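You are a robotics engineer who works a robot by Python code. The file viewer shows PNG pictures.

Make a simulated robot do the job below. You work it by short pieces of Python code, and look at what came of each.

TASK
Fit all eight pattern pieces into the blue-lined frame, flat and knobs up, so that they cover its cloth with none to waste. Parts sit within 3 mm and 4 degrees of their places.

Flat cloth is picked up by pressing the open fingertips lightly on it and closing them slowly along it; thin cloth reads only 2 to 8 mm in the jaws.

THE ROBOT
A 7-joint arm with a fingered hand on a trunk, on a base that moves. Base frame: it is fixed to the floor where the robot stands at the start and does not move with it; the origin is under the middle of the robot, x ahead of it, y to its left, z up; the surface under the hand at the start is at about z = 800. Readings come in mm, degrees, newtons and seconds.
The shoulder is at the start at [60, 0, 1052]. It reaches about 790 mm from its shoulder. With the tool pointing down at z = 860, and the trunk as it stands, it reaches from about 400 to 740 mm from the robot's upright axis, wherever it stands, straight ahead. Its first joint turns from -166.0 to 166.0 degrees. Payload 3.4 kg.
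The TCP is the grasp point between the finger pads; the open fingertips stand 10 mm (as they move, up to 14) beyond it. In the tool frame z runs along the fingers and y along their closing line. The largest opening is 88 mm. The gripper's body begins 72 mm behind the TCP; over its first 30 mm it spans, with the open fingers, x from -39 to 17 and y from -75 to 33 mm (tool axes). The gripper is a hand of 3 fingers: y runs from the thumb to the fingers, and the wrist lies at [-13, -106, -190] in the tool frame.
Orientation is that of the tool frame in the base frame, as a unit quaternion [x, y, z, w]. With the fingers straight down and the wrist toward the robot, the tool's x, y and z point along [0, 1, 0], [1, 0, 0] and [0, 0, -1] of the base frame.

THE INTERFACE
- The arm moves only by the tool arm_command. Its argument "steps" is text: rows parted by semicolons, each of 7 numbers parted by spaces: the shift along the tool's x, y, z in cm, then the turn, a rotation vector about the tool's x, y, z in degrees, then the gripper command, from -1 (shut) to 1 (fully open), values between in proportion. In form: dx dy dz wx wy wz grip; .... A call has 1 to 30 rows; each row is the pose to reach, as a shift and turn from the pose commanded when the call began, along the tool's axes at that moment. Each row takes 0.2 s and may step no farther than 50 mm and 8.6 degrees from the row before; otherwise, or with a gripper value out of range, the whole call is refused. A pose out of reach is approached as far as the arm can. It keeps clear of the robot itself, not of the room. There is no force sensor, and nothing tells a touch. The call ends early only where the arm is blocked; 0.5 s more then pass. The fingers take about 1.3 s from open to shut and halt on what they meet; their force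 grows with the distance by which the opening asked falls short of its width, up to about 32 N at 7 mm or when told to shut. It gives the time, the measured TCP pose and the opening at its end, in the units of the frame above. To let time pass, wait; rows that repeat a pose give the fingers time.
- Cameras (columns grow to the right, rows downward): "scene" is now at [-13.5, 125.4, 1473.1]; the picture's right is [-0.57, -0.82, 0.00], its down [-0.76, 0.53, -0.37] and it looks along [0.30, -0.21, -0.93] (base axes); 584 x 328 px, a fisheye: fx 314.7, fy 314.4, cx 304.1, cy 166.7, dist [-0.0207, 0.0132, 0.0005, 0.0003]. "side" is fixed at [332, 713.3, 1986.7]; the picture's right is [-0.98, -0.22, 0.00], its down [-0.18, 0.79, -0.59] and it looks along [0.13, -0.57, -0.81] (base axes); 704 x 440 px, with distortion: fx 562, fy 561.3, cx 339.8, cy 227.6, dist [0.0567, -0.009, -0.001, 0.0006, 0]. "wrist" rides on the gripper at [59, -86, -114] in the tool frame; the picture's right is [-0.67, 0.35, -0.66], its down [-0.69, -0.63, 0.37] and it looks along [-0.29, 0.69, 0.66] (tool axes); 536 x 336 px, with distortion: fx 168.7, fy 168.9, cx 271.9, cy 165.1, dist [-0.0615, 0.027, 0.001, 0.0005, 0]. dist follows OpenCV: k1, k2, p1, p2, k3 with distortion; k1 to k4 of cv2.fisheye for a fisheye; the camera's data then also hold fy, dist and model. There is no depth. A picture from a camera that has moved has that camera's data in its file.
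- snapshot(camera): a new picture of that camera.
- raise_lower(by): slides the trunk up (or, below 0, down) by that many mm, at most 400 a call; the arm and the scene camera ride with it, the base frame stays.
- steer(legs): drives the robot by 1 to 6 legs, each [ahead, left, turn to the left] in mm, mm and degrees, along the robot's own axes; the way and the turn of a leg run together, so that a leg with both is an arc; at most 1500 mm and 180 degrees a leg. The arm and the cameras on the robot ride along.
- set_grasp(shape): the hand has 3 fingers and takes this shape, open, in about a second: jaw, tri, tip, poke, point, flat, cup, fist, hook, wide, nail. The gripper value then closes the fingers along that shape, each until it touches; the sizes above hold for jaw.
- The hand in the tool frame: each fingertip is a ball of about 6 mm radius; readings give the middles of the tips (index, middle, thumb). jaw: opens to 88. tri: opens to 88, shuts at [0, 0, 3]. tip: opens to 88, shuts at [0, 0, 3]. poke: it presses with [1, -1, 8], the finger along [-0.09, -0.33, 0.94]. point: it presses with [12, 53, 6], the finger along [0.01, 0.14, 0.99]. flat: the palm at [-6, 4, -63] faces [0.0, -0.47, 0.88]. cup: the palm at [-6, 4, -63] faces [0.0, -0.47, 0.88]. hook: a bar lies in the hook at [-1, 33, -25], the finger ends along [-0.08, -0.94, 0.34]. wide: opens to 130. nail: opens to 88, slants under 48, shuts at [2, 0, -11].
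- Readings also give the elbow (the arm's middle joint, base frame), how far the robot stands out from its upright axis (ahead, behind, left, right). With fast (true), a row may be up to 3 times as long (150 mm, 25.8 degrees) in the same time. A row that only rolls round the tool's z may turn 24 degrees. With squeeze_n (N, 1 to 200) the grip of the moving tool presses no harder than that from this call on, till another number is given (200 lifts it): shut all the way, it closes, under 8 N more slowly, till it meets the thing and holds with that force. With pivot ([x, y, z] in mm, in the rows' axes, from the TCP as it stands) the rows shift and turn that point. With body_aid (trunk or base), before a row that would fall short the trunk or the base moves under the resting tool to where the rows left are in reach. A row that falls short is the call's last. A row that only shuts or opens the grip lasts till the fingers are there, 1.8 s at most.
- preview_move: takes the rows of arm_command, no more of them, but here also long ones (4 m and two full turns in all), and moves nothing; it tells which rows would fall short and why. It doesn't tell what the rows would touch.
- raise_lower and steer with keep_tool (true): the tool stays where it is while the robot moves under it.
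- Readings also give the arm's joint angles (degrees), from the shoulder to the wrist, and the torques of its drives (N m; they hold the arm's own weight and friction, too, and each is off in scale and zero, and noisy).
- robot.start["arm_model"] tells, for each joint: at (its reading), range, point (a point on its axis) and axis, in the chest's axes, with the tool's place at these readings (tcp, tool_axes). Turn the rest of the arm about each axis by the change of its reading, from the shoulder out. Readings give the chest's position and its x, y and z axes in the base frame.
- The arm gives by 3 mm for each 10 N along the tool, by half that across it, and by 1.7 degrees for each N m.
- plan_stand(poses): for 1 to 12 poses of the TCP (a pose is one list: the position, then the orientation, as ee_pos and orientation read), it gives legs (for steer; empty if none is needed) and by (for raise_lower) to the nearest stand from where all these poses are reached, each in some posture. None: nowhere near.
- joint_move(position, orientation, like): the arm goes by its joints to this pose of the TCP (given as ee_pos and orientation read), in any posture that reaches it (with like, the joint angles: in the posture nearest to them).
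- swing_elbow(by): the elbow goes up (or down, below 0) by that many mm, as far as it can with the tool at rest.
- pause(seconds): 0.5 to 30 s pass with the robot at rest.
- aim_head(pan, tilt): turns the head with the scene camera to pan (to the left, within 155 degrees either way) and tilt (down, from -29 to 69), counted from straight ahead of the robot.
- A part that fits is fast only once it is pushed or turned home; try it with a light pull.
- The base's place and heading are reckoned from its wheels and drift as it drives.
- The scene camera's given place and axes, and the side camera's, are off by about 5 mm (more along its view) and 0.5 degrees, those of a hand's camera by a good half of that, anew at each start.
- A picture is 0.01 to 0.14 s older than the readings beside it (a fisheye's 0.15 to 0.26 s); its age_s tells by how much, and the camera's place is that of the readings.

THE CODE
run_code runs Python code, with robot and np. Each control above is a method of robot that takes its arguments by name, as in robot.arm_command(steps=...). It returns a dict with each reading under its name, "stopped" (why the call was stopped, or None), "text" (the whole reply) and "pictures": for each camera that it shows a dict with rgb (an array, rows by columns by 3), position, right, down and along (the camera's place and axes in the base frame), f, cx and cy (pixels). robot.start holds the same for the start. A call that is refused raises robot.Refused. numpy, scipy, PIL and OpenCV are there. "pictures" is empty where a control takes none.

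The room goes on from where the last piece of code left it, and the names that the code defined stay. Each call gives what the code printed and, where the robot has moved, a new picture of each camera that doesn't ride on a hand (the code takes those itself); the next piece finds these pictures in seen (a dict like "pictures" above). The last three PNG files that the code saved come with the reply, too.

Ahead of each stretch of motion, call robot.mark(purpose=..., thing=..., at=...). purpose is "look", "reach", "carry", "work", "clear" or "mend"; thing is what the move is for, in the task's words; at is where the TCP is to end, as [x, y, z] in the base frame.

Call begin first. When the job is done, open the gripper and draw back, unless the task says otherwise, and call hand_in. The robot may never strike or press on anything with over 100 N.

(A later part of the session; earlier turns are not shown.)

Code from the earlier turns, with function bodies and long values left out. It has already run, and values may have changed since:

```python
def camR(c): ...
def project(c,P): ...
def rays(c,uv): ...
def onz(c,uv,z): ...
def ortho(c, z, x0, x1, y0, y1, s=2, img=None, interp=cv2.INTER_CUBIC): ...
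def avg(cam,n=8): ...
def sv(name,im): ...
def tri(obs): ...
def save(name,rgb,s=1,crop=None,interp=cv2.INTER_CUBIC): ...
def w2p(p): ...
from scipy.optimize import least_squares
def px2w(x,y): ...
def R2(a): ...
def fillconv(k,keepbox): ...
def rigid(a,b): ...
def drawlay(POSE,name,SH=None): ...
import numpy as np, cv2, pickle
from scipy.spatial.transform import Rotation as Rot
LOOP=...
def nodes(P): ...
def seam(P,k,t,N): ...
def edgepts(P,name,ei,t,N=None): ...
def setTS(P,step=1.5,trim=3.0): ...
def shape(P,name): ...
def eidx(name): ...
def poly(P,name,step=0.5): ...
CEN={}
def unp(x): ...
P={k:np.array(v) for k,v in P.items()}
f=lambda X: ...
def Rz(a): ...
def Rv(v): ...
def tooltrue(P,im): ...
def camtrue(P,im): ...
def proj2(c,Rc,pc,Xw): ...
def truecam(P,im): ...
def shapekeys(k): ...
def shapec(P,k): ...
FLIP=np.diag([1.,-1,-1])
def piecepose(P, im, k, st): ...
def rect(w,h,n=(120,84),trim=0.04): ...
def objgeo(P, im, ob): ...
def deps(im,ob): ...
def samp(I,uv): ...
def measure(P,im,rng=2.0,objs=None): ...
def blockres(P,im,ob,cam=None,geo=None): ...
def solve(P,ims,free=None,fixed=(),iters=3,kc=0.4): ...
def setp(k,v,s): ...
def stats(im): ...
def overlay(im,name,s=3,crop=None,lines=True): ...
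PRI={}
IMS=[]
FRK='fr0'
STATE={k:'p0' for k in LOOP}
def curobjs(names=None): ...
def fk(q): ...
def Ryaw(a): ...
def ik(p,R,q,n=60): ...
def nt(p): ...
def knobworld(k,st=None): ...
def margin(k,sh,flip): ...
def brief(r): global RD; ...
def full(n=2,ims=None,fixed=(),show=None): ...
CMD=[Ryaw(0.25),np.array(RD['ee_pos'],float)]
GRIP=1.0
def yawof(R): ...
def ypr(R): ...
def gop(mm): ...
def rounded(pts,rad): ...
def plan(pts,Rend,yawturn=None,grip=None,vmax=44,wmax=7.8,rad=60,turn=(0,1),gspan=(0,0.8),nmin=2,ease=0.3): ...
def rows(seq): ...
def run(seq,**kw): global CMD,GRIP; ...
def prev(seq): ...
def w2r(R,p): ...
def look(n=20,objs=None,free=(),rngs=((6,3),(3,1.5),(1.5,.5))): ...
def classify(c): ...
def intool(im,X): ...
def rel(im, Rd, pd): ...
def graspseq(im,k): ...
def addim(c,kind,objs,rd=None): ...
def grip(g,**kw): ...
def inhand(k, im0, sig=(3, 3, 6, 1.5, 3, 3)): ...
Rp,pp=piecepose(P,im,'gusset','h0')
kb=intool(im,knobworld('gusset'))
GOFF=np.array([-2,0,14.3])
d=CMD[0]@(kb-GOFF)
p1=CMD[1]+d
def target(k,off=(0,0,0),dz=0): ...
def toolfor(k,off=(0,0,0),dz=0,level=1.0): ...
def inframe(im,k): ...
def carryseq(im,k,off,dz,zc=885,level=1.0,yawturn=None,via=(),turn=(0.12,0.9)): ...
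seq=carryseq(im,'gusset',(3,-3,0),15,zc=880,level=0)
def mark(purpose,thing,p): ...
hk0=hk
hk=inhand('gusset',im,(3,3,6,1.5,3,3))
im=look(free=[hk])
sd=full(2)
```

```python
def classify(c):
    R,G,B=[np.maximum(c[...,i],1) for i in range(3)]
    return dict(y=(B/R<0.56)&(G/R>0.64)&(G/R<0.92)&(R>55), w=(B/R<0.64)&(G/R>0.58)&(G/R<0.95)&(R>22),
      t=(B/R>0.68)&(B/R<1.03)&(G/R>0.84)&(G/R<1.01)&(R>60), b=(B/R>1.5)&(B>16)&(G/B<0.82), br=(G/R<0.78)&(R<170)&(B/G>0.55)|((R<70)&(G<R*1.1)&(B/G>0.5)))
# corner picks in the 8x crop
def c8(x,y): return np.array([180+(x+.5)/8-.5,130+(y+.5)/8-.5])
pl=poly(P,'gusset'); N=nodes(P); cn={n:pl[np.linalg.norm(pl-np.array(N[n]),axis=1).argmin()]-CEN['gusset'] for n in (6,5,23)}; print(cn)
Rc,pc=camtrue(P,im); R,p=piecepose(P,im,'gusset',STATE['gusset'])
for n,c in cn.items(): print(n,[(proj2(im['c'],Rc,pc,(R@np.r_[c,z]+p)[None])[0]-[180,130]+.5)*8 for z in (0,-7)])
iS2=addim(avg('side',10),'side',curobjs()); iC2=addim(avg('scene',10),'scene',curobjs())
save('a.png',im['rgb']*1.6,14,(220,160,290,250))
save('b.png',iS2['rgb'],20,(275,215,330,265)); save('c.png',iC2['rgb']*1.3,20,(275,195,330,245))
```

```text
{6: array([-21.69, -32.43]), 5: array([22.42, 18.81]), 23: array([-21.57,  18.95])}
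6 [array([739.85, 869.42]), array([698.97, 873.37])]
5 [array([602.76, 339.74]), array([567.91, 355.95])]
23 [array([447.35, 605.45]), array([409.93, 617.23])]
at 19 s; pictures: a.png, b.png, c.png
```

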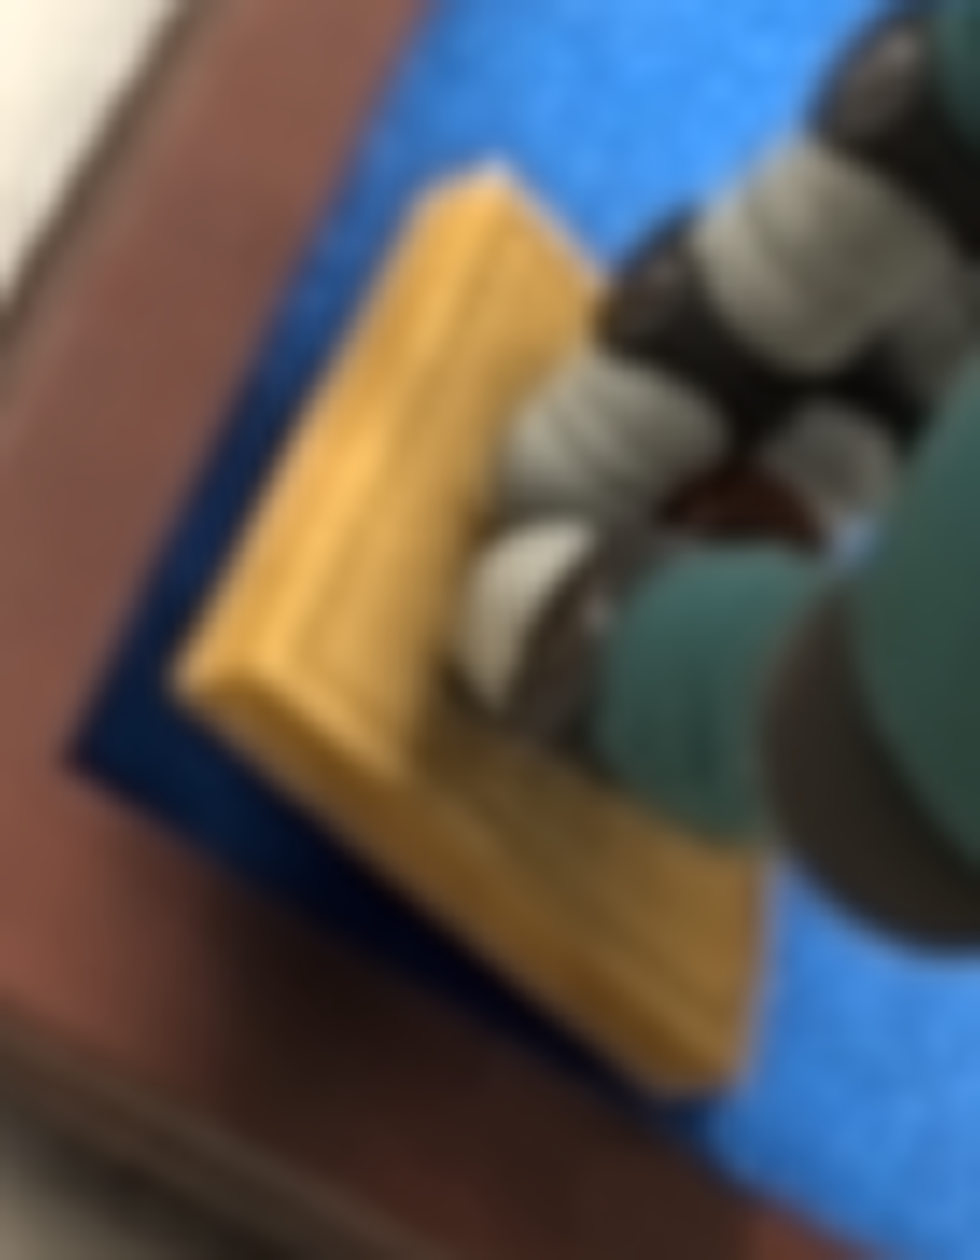

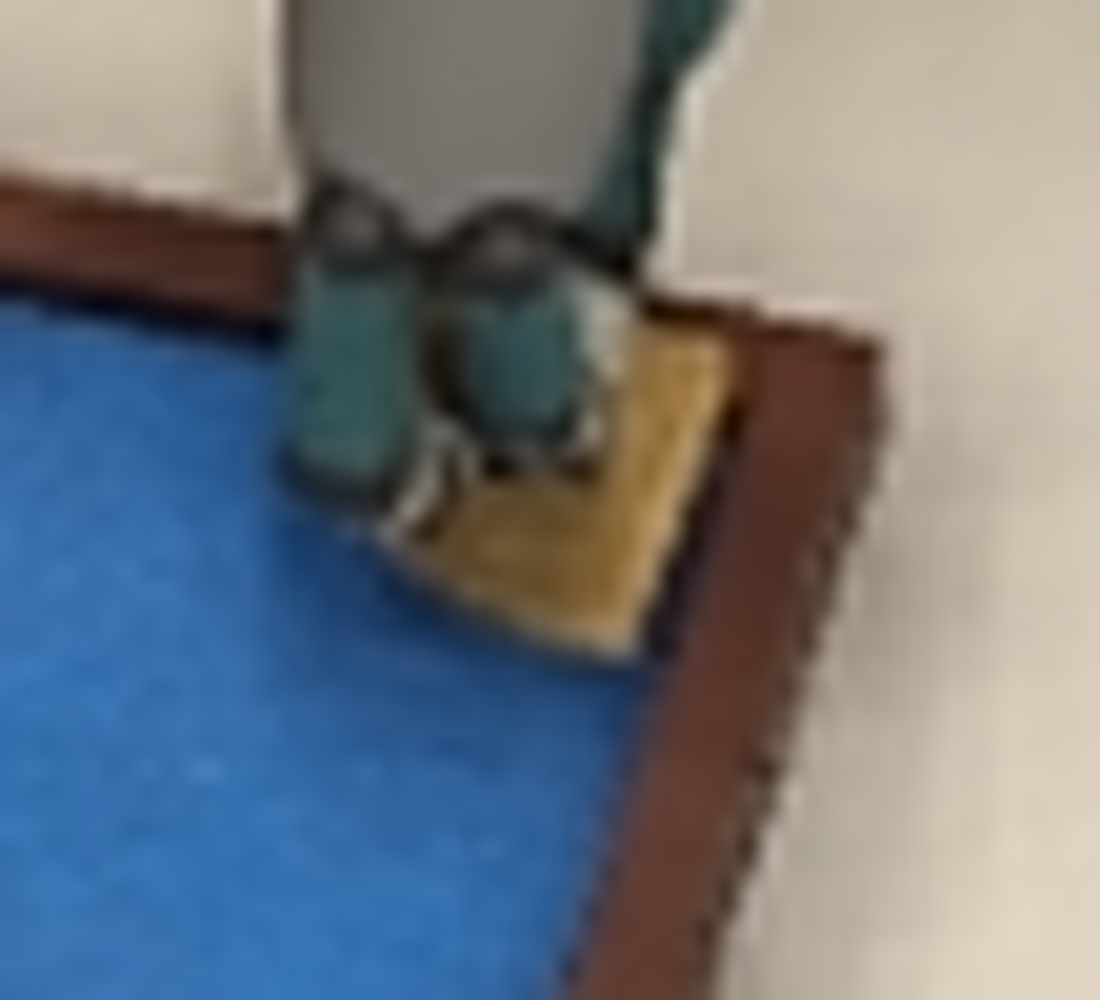

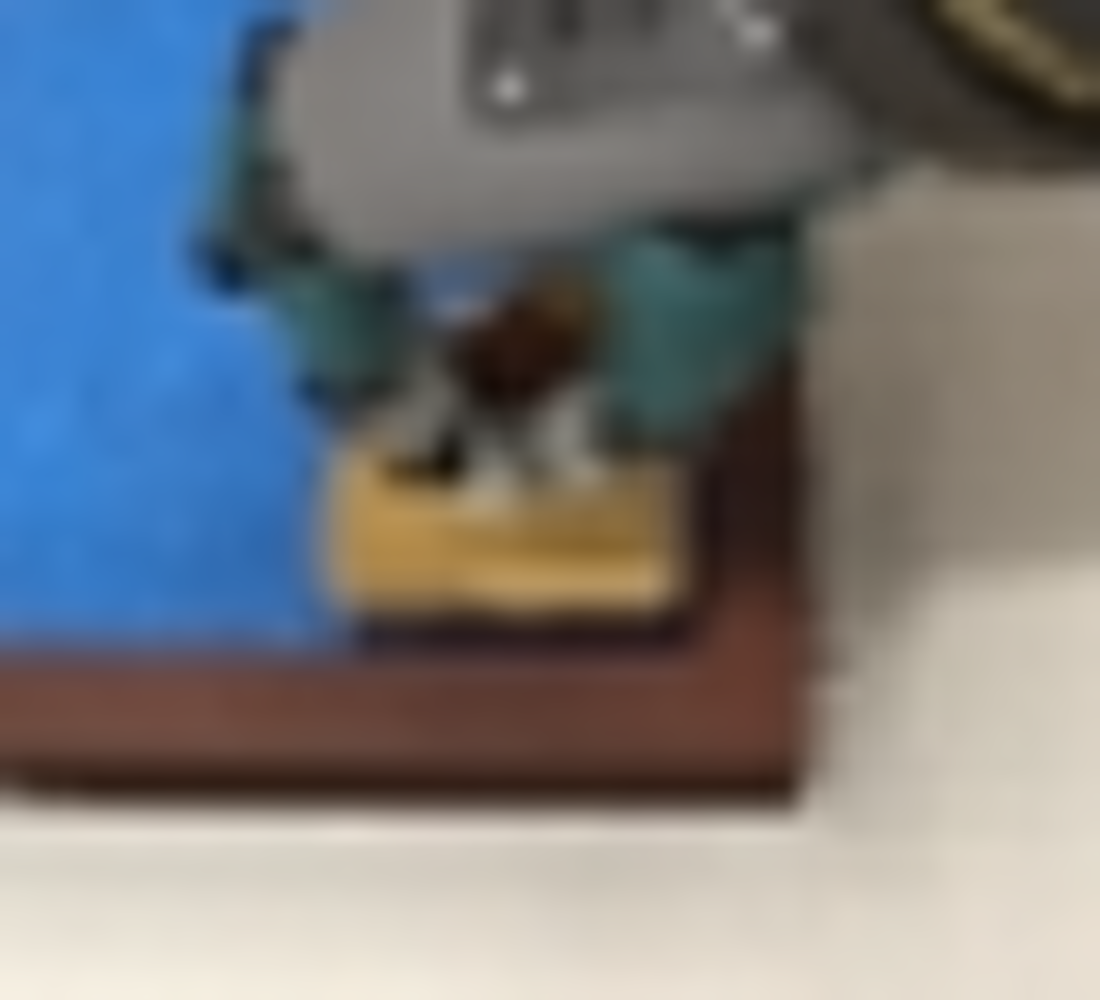

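```python
_pp=piecepose
def piecepose(P,im,k,st): return _pp(P,im.get('tim',im),k,st)
_deps=deps
def deps(im,ob):
    D=_deps(im,ob)
    if 'tim' in im and (ob[2] or ' ')[0]=='h': D+=['im%d'%im['tim']['id']]
    return D
iS2['tim']=im; iC2['tim']=im
kC='im%d'%iC2['id']; P[kC]=P['im4'].copy(); PRI[kC]=PRI['im4']
for i in (iS2,iC2): measure(P,i,1.5)
solve(P,[iC2],free=[kC])
obs=[(im,23,0,(250,672),14,(220,160)),(im,23,-7,(170,690),14,(220,160)),(im,5,0,(497,160),14,(220,160)),(im,5,-7,(420,195),14,(220,160)),(im,6,0,(745,1080),14,(220,160)),(im,6,-7,(665,1100),14,(220,160)),
(iS2,23,0,(735,335),20,(275,215)),(iS2,5,0,(637,650),20,(275,215)),(iC2,23,-7,(680,615),20,(275,195)),(iC2,5,-7,(335,610),20,(275,195))]
def rr(x):
    P[hk]=x; R,p=piecepose(P,im,'gusset',STATE['gusset']); r=[]
    for i,n,z,uv,s,o in obs:
        Rc,pc=camtrue(P,i); r+=list(proj2(i['c'],Rc,pc,(R@np.r_[cn[n],z]+p)[None])[0]-(np.array(o)+(np.array(uv)+.5)/s-.5))
    return np.array(r)
s=least_squares(rr,P[hk]); P[hk]=s.x; print(s.x,s.fun); PRI[hk]=(s.x.copy(),np.array([5,5,10,5,10,10.]))
for j in range(3):
    for i in (im,iS2,iC2): measure(P,i,1.5)
    sd=solve(P,[im,iS2,iC2],free=[hk,'im%d'%im['id']])
print(P[hk],sd[hk],'in frame',inframe(im,'gusset'),stats(im),stats(iS2),stats(iC2))
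overlay(im,'a.png',14,(220,160,290,250)); overlay(iS2,'b.png',20,(275,215,330,265)); overlay(iC2,'c.png',20,(275,195,330,245))
print('knob base in tool',intool(im,(lambda R,p:R@np.r_[P['kn_gusset']-CEN['gusset'],0]+p)(*piecepose(P,im,'gusset',STATE['gusset']))))
```

```text
[ -0.55   0.01 -85.13  12.57   3.82  -8.67] [-0.24 -0.17  0.23 -0.23 -0.88  0.29 -0.14 -0.35 -0.14  0.58  0.18 -0.47 -0.56 -0.07 -0.81 -1.31 -0.23 -0.34 -0.53 -0.52]
[ -1.87  -1.19 -85.31  14.27   3.65  -9.08] [0.19 0.27 0.92 0.33 0.61 0.86] in frame [ 2.98 -2.69 -2.93 15.14  9.39  2.57] {'fo.None': (244, -0.05, 0.26), 'fi.None': (300, 0.17, 0.29), 'pc.front': (277, -0.01, 0.12), 'kn.front': (15, -0.13, 0.2), 'pc.sleeve': (151, 0.17, 0.26), 'pc.gusset': (38, -0.05, 0.1), 'pc.yoke': (172, 0.06, 0.35)} {'fo.None': (391, -0.02, 0.12), 'fi.None': (371, -0.0, 0.09), 'pc.back': (271, -0.01, 0.17), 'kn.back': (24, 0.18, 0.31), 'pc.front': (307, 0.02, 0.26), 'kn.front': (35, -0.07, 0.31), 'pc.sleeve': (209, -0.03, 0.15), 'kn.sleeve': (40, -0.04, 0.15), 'pc.gusset': (18, -0.18, 0.29), 'pc.yoke': (247, 0.02, 0.17), 'kn.yoke': (40, -0.07, 0.13), 'pc.facing': (214, -0.0, 0.14), 'kn.facing': (7, 0.05, 0.07), 'pc.hood': (141, -0.08, 0.17), 'kn.hood': (21, -0.02, 0.31), 'pc.cuff': (193, -0.03, 0.11), 'kn.cuff': (13, 0.04, 0.05)} {'fo.None': (370, 0.0, 0.21), 'fi.None': (344, -0.02, 0.17), 'pc.back': (379, -0.07, 0.2), 'kn.back': (36, 0.1, 0.22), 'pc.front': (249, 0.03, 0.15), 'pc.sleeve': (207, -0.01, 0.14), 'kn.sleeve': (40, -0.07, 0.21), 'pc.gusset': (17, 0.55, 0.83), 'pc.yoke': (249, -0.1, 0.18), 'kn.yoke': (29, 0.15, 0.37), 'pc.facing': (64, -0.14, 0.29), 'pc.hood': (202, 0.16, 0.26), 'kn.hood': (22, 0.04, 0.2)}
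knob base in tool [-4.94 -0.67 14.64]
at 19 s; pictures: a.png, b.png, c.png
```

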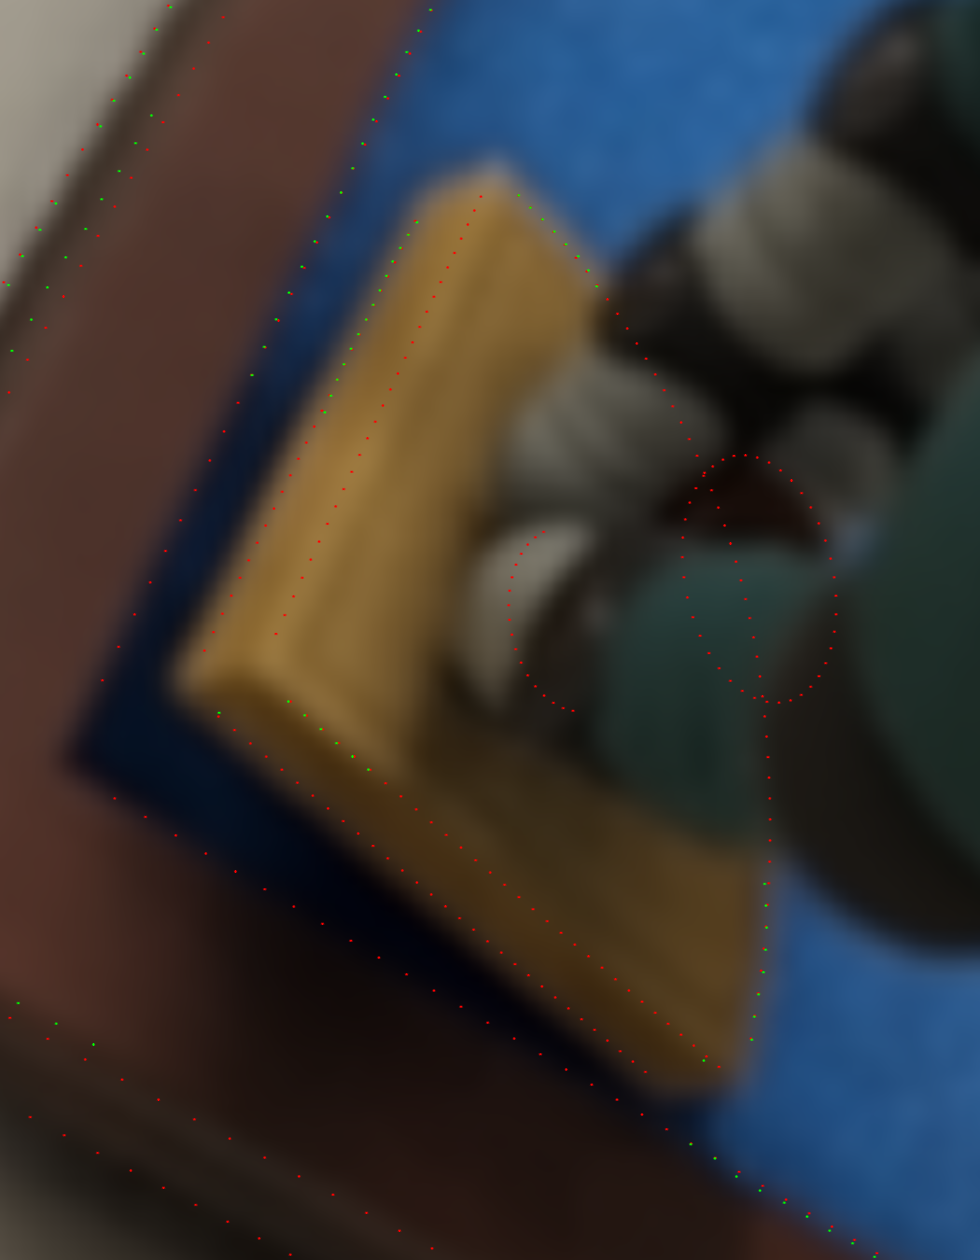

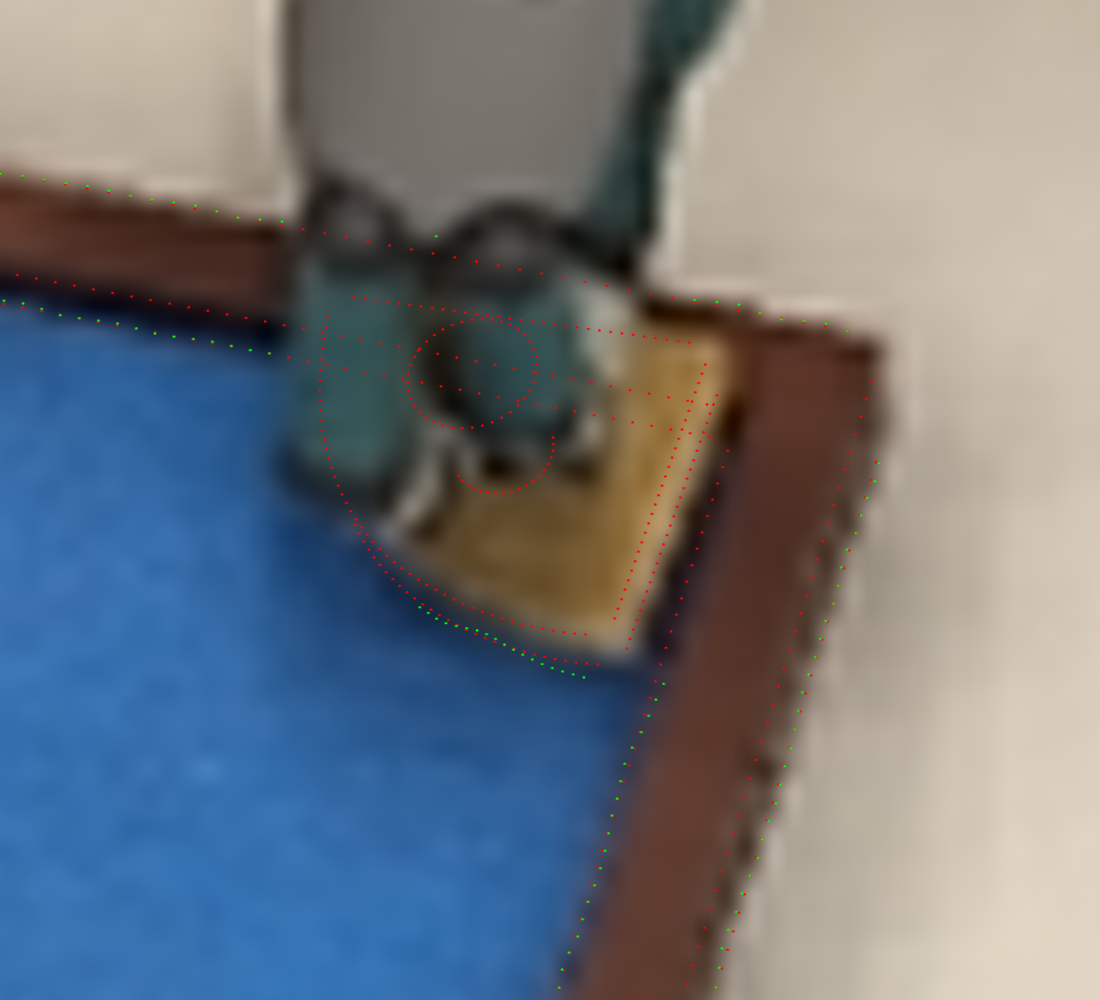

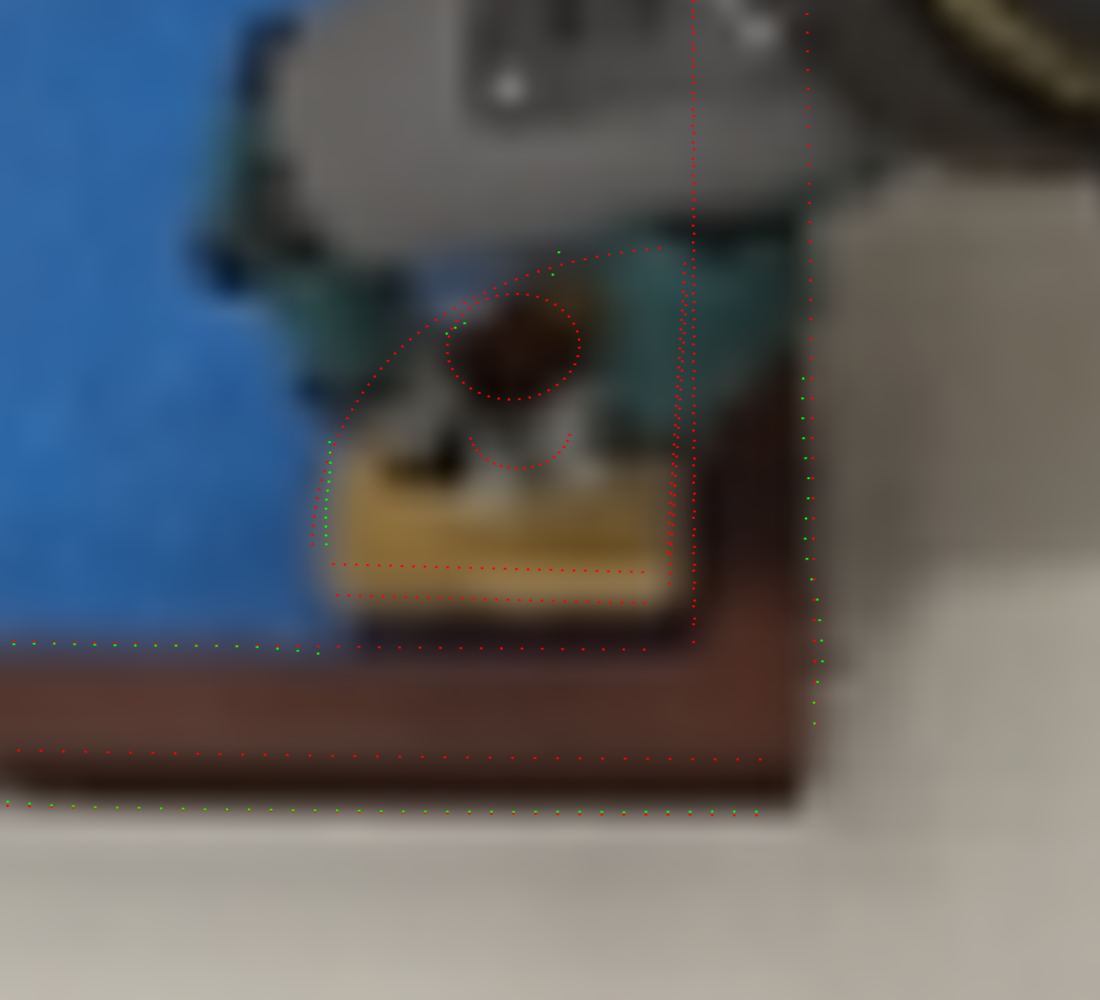

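```python
def seqposes(im,k,L,level=1.0):
    return [rel(im,*toolfor(k,o,dz,lv if lv is not None else level))+(GRIP,) for o,dz,lv in [(l+(None,))[:3] for l in L]]
seq=seqposes(im,'gusset',[((3,-2.7,-1.5),13,0.45),((2.6,-2.6,0),9.5,0.9),((2.5,-2.5,0),5),((2.3,-2.3,0),1.5),((1.5,-1.5,0),0.7),((0.6,-0.6,0),0.6)])
for a,b,g in seq: print(b,ypr(a))
run(seq)
def held(k,im0,sig=(2,2,3,1.5,3,3),ext=True,n=20):
    global hk
    hk=inhand(k,im0,sig); w=look(n,free=[hk],rngs=((4,2),(2.5,1),(1.5,.5))); L=[w]
    if ext:
        s=addim(avg('side',8),'side',curobjs()); s['tim']=w; L.append(s)
        for j in range(2):
            for i in L: measure(P,i,1.5)
            sd=solve(P,L,free=[hk,'im%d'%w['id']])
    print('held',P[hk],'in frame',inframe(w,k)); return w
im=held('gusset',im)
overlay(im,'a.png',10,(200,150,310,260)); save('b.png',im['rgb']*1.6,10,(200,150,310,260))
```

```text
[599.72 -50.35 844.24] [83.58 -1.82 -4.2 ]
[598.63 -51.15 840.45] [85.27 -3.46 -8.29]
[598.31 -51.31 835.87] [85.33 -3.82 -9.2 ]
[598.11 -51.51 832.37] [85.33 -3.82 -9.2 ]
[597.31 -52.31 831.57] [85.33 -3.82 -9.2 ]
[596.4  -53.21 831.47] [85.33 -3.82 -9.2 ]
t 21.0 stopped None pos [597.4, -54.0, 831.9] ypr [85.45 -3.59 -9.17] gap 4.7 q [32.1, 42.5, 40.3, 132.9, -95.5, -14.2, 6.4] chest [235.1, -215.6, 1106.2] base [234.7, -220.9, 0.1]
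   meas-cmd [ 1.   -0.79  0.43] [-0.23  0.05  0.13] tips [[4.0, 0.0, 0.9], [-6.8, 1.5, 0.7], [-2.6, -5.8, 1.2]]
img 13 corr [-0.23  0.07  0.62  0.06  0.23 -0.13] {'fo.None': (227, 0.02, 0.19), 'fi.None': (293, 0.2, 0.33), 'pc.front': (178, -0.06, 0.22), 'kn.front': (6, 0.12, 0.2), 'pc.sleeve': (99, 0.31, 0.45), 'pc.gusset': (9, 0.02, 0.03), 'pc.yoke': (140, 0.08, 0.26)}
held [ -1.85  -2.3  -83.88  13.93   4.08  -8.37] in frame [ 1.46 -0.55  1.56  1.15 -0.57  0.66]
at 21 s; pictures: scene, side, a.png, b.png
```

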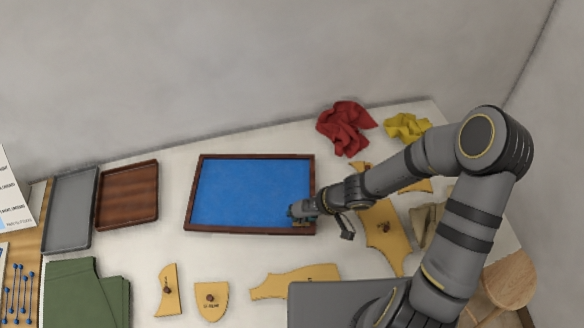

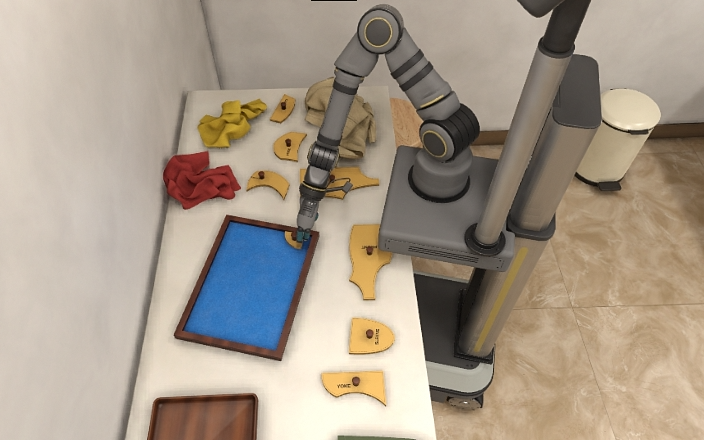

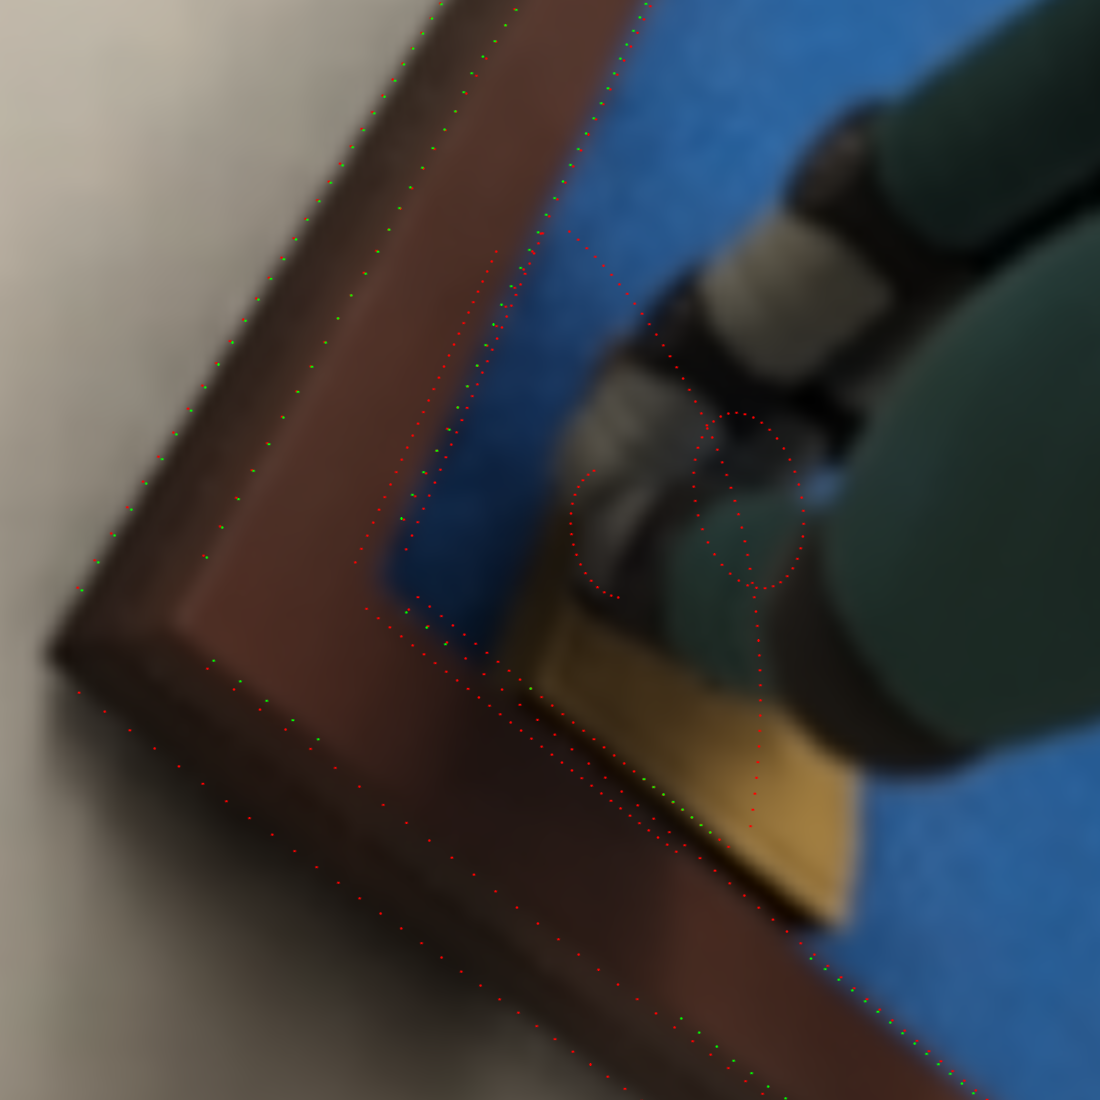

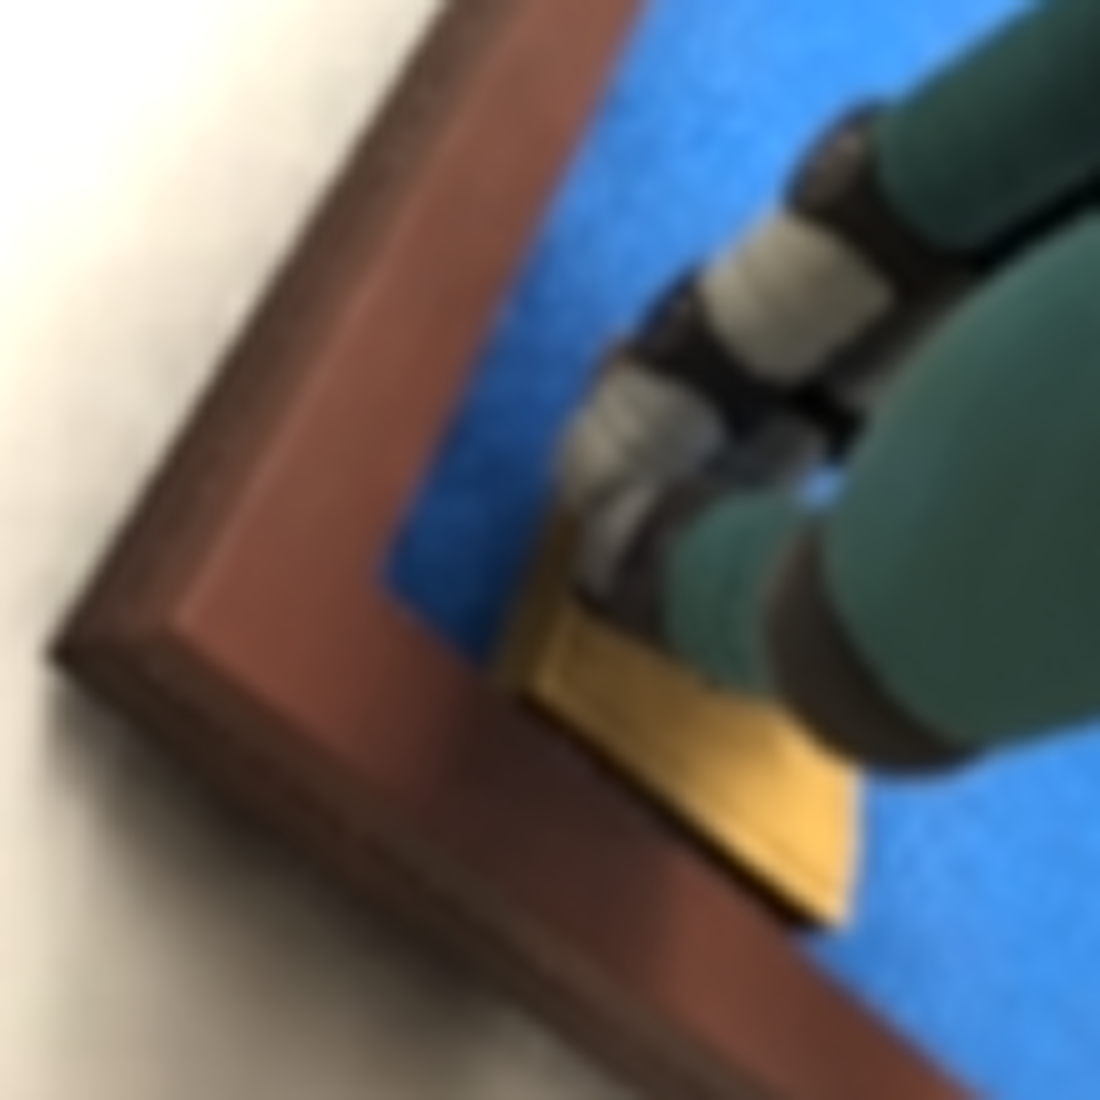

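```python
NF={k:0 for k in LOOP}
def placed(k,v,sig=(5,5,5)):
    st='f%d'%NF[k]; NF[k]+=1; setp(st+'_'+k,v,sig); STATE[k]=st; return st+'_'+k
fk_=placed('gusset',[0.5,-17,0]); sS=IMS[-1]
for i in (im,sS): i['objs']=curobjs(); i['M']={}
for rng,kc in ((4,2),(2.5,1),(1.5,.5),(1.5,.4)):
    for i in (im,sS): measure(P,i,rng)
    sd=solve(P,[im,sS],free=[fk_,'im%d'%im['id']],kc=kc)
print(P[fk_],sd[fk_],stats(im),stats(sS)['pc.gusset']); print('knob in tool',intool(im,knobworld('gusset')),knobworld('gusset'))
overlay(im,'a.png',10,(200,150,310,260)); overlay(sS,'b.png',20,(275,215,330,265))
```

```text
[  1.88 -18.99   5.56] [0.31 0.21 0.81] {'fo.None': (227, 0.02, 0.18), 'fi.None': (293, 0.2, 0.32), 'pc.front': (178, -0.06, 0.22), 'kn.front': (6, 0.11, 0.19), 'pc.sleeve': (99, 0.31, 0.46), 'pc.gusset': (26, 0.06, 0.27), 'pc.yoke': (140, 0.08, 0.27)} (59, 0.09, 0.75)
knob in tool [-23.02   2.46  18.45] [621.8  -55.04 816.3 ]
at 21 s; pictures: a.png, b.png
```

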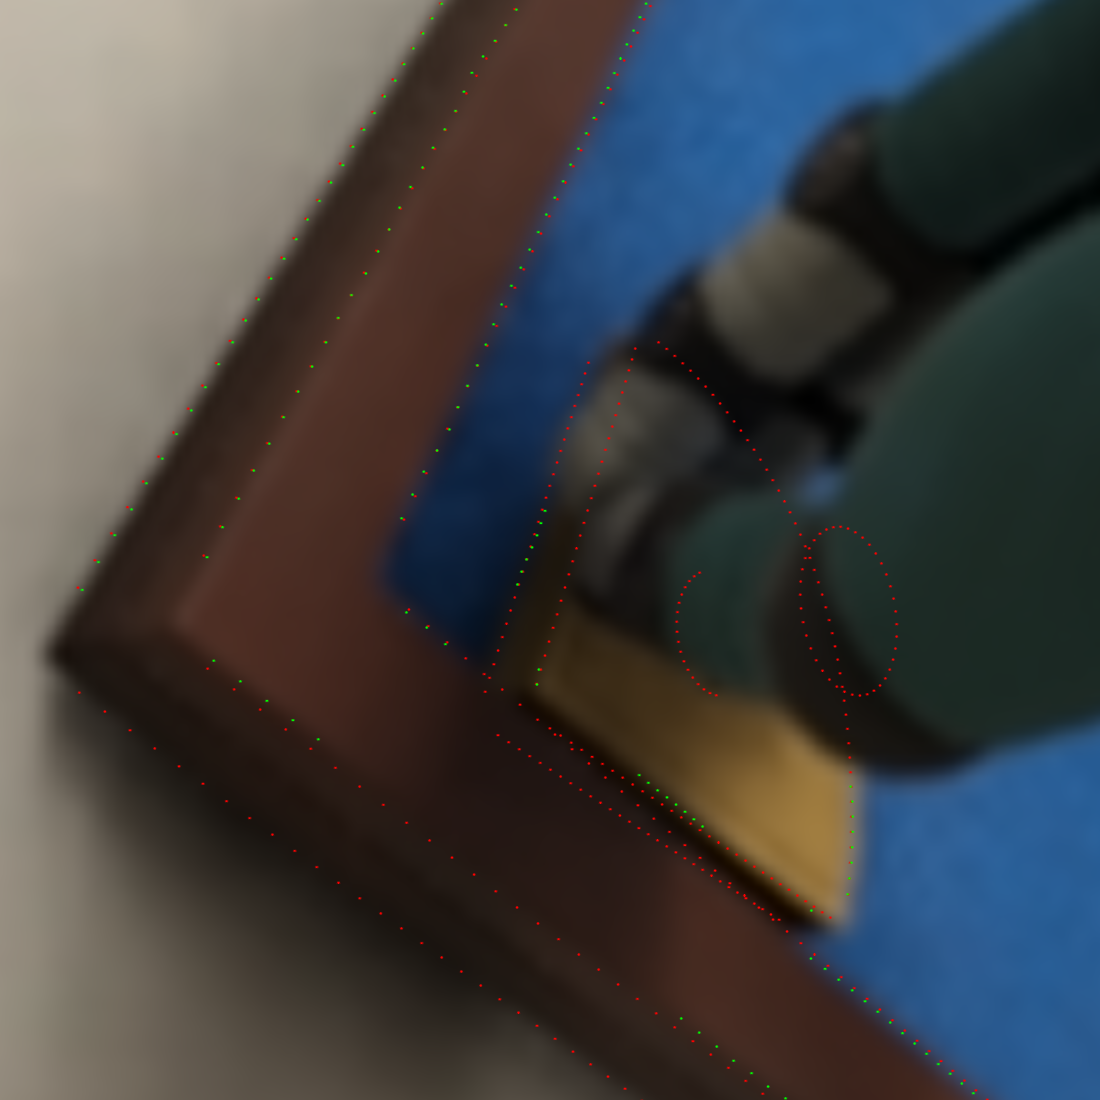

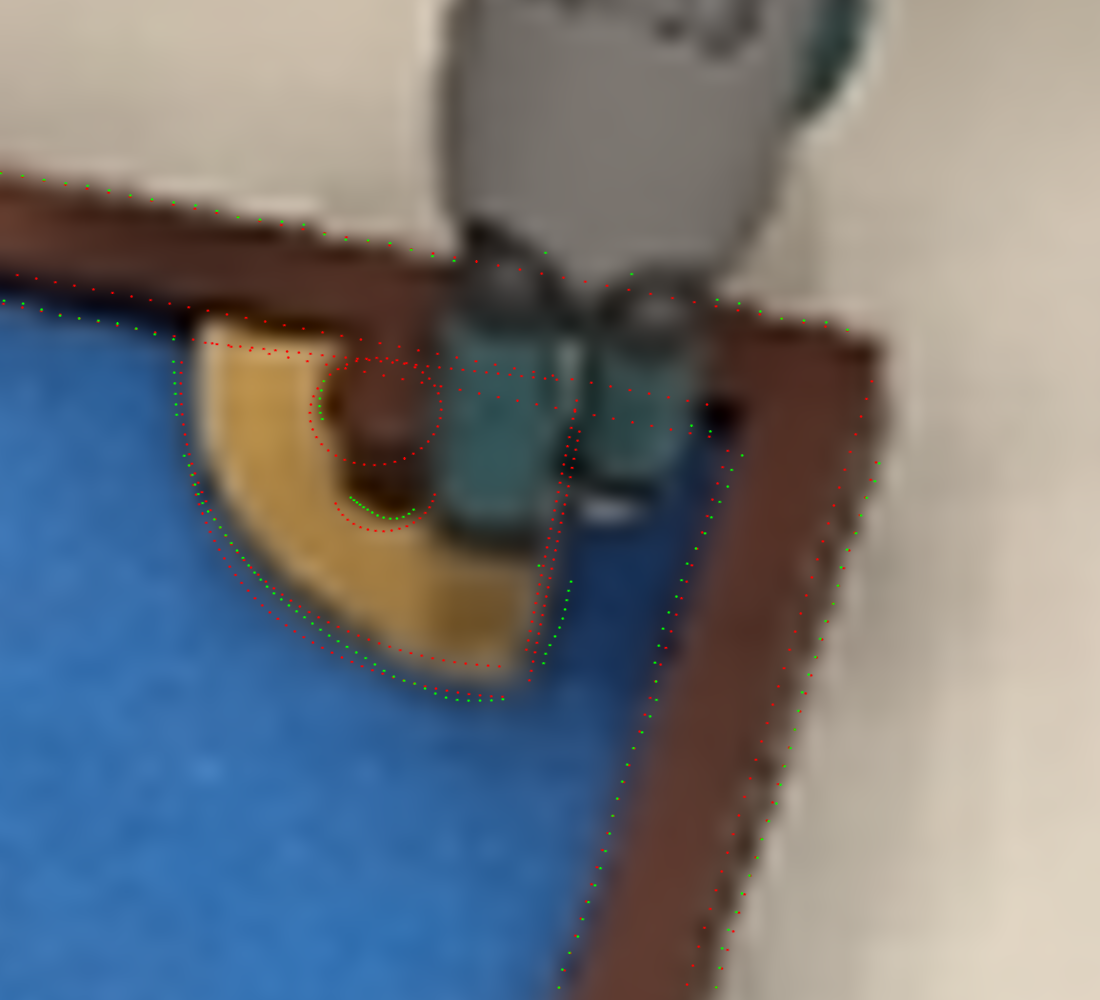

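```python
def piecepose(P,im,k,st):
    q=P[st+'_'+k]
    if st[0]=='f' and len(q)==6:
        F=P[im['fr']]; S=Rz(F[2]); return S@Rv([q[4],q[5],0])@Rz(q[2]),S@np.r_[CEN[k]+q[:2],0]+np.array([F[0],F[1],P['zt'][0]+P['fd'][2]+P['th'][0]+q[3]])
    return _pp(P,im.get('tim',im),k,st)
setp(fk_,[1,-18,2,3,0,8],[5,5,8,4,8,8])
sC=addim(avg('scene',10),'scene',curobjs()); kC='im%d'%sC['id']; P[kC]=P['im4'].copy(); PRI[kC]=PRI['im4']; measure(P,sC,1.5); sC['M']={o:v for o,v in sC['M'].items() if o[1]!='gusset'}; solve(P,[sC],free=[kC])
def c10(x,y): return np.array([200+(x+.5)/10-.5,150+(y+.5)/10-.5])
obs=[(im,23,0,(522,692),10,(200,150)),(im,6,0,(848,928),10,(200,150)),(sS,6,0,(195,315),20,(275,215)),(sS,5,0,(520,678),20,(275,215))]
def rr(x):
    P[fk_]=x; R,p=piecepose(P,im,'gusset',STATE['gusset']); r=[]
    for i,n,z,uv,s,o in obs:
        Rc,pc=camtrue(P,i); r+=list(proj2(i['c'],Rc,pc,(R@np.r_[cn[n],z]+p)[None])[0]-(np.array(o)+(np.array(uv)+.5)/s-.5))
    return np.r_[r,(x-PRI[fk_][0])/PRI[fk_][1]*0.3]
s=least_squares(rr,P[fk_]); P[fk_]=s.x; print(s.x,s.fun)
print('knob in tool',intool(im,knobworld('gusset')),knobworld('gusset'))
for i in (im,sS,sC): measure(P,i,1.5)
overlay(im,'a.png',10,(200,150,310,260)); overlay(sS,'b.png',20,(275,215,330,265)); overlay(sC,'c.png',20,(275,195,330,245))
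```

```text
[  1.88 -17.86   3.23   0.26  -1.83   2.72] [ 0.01 -0.04  0.16  0.21  0.21  0.46  0.11  0.    0.05  0.01  0.05 -0.21 -0.07 -0.2 ]
knob in tool [-21.92   2.28  17.81] [620.6  -55.15 816.74]
at 21 s; pictures: a.png, b.png, c.png
```

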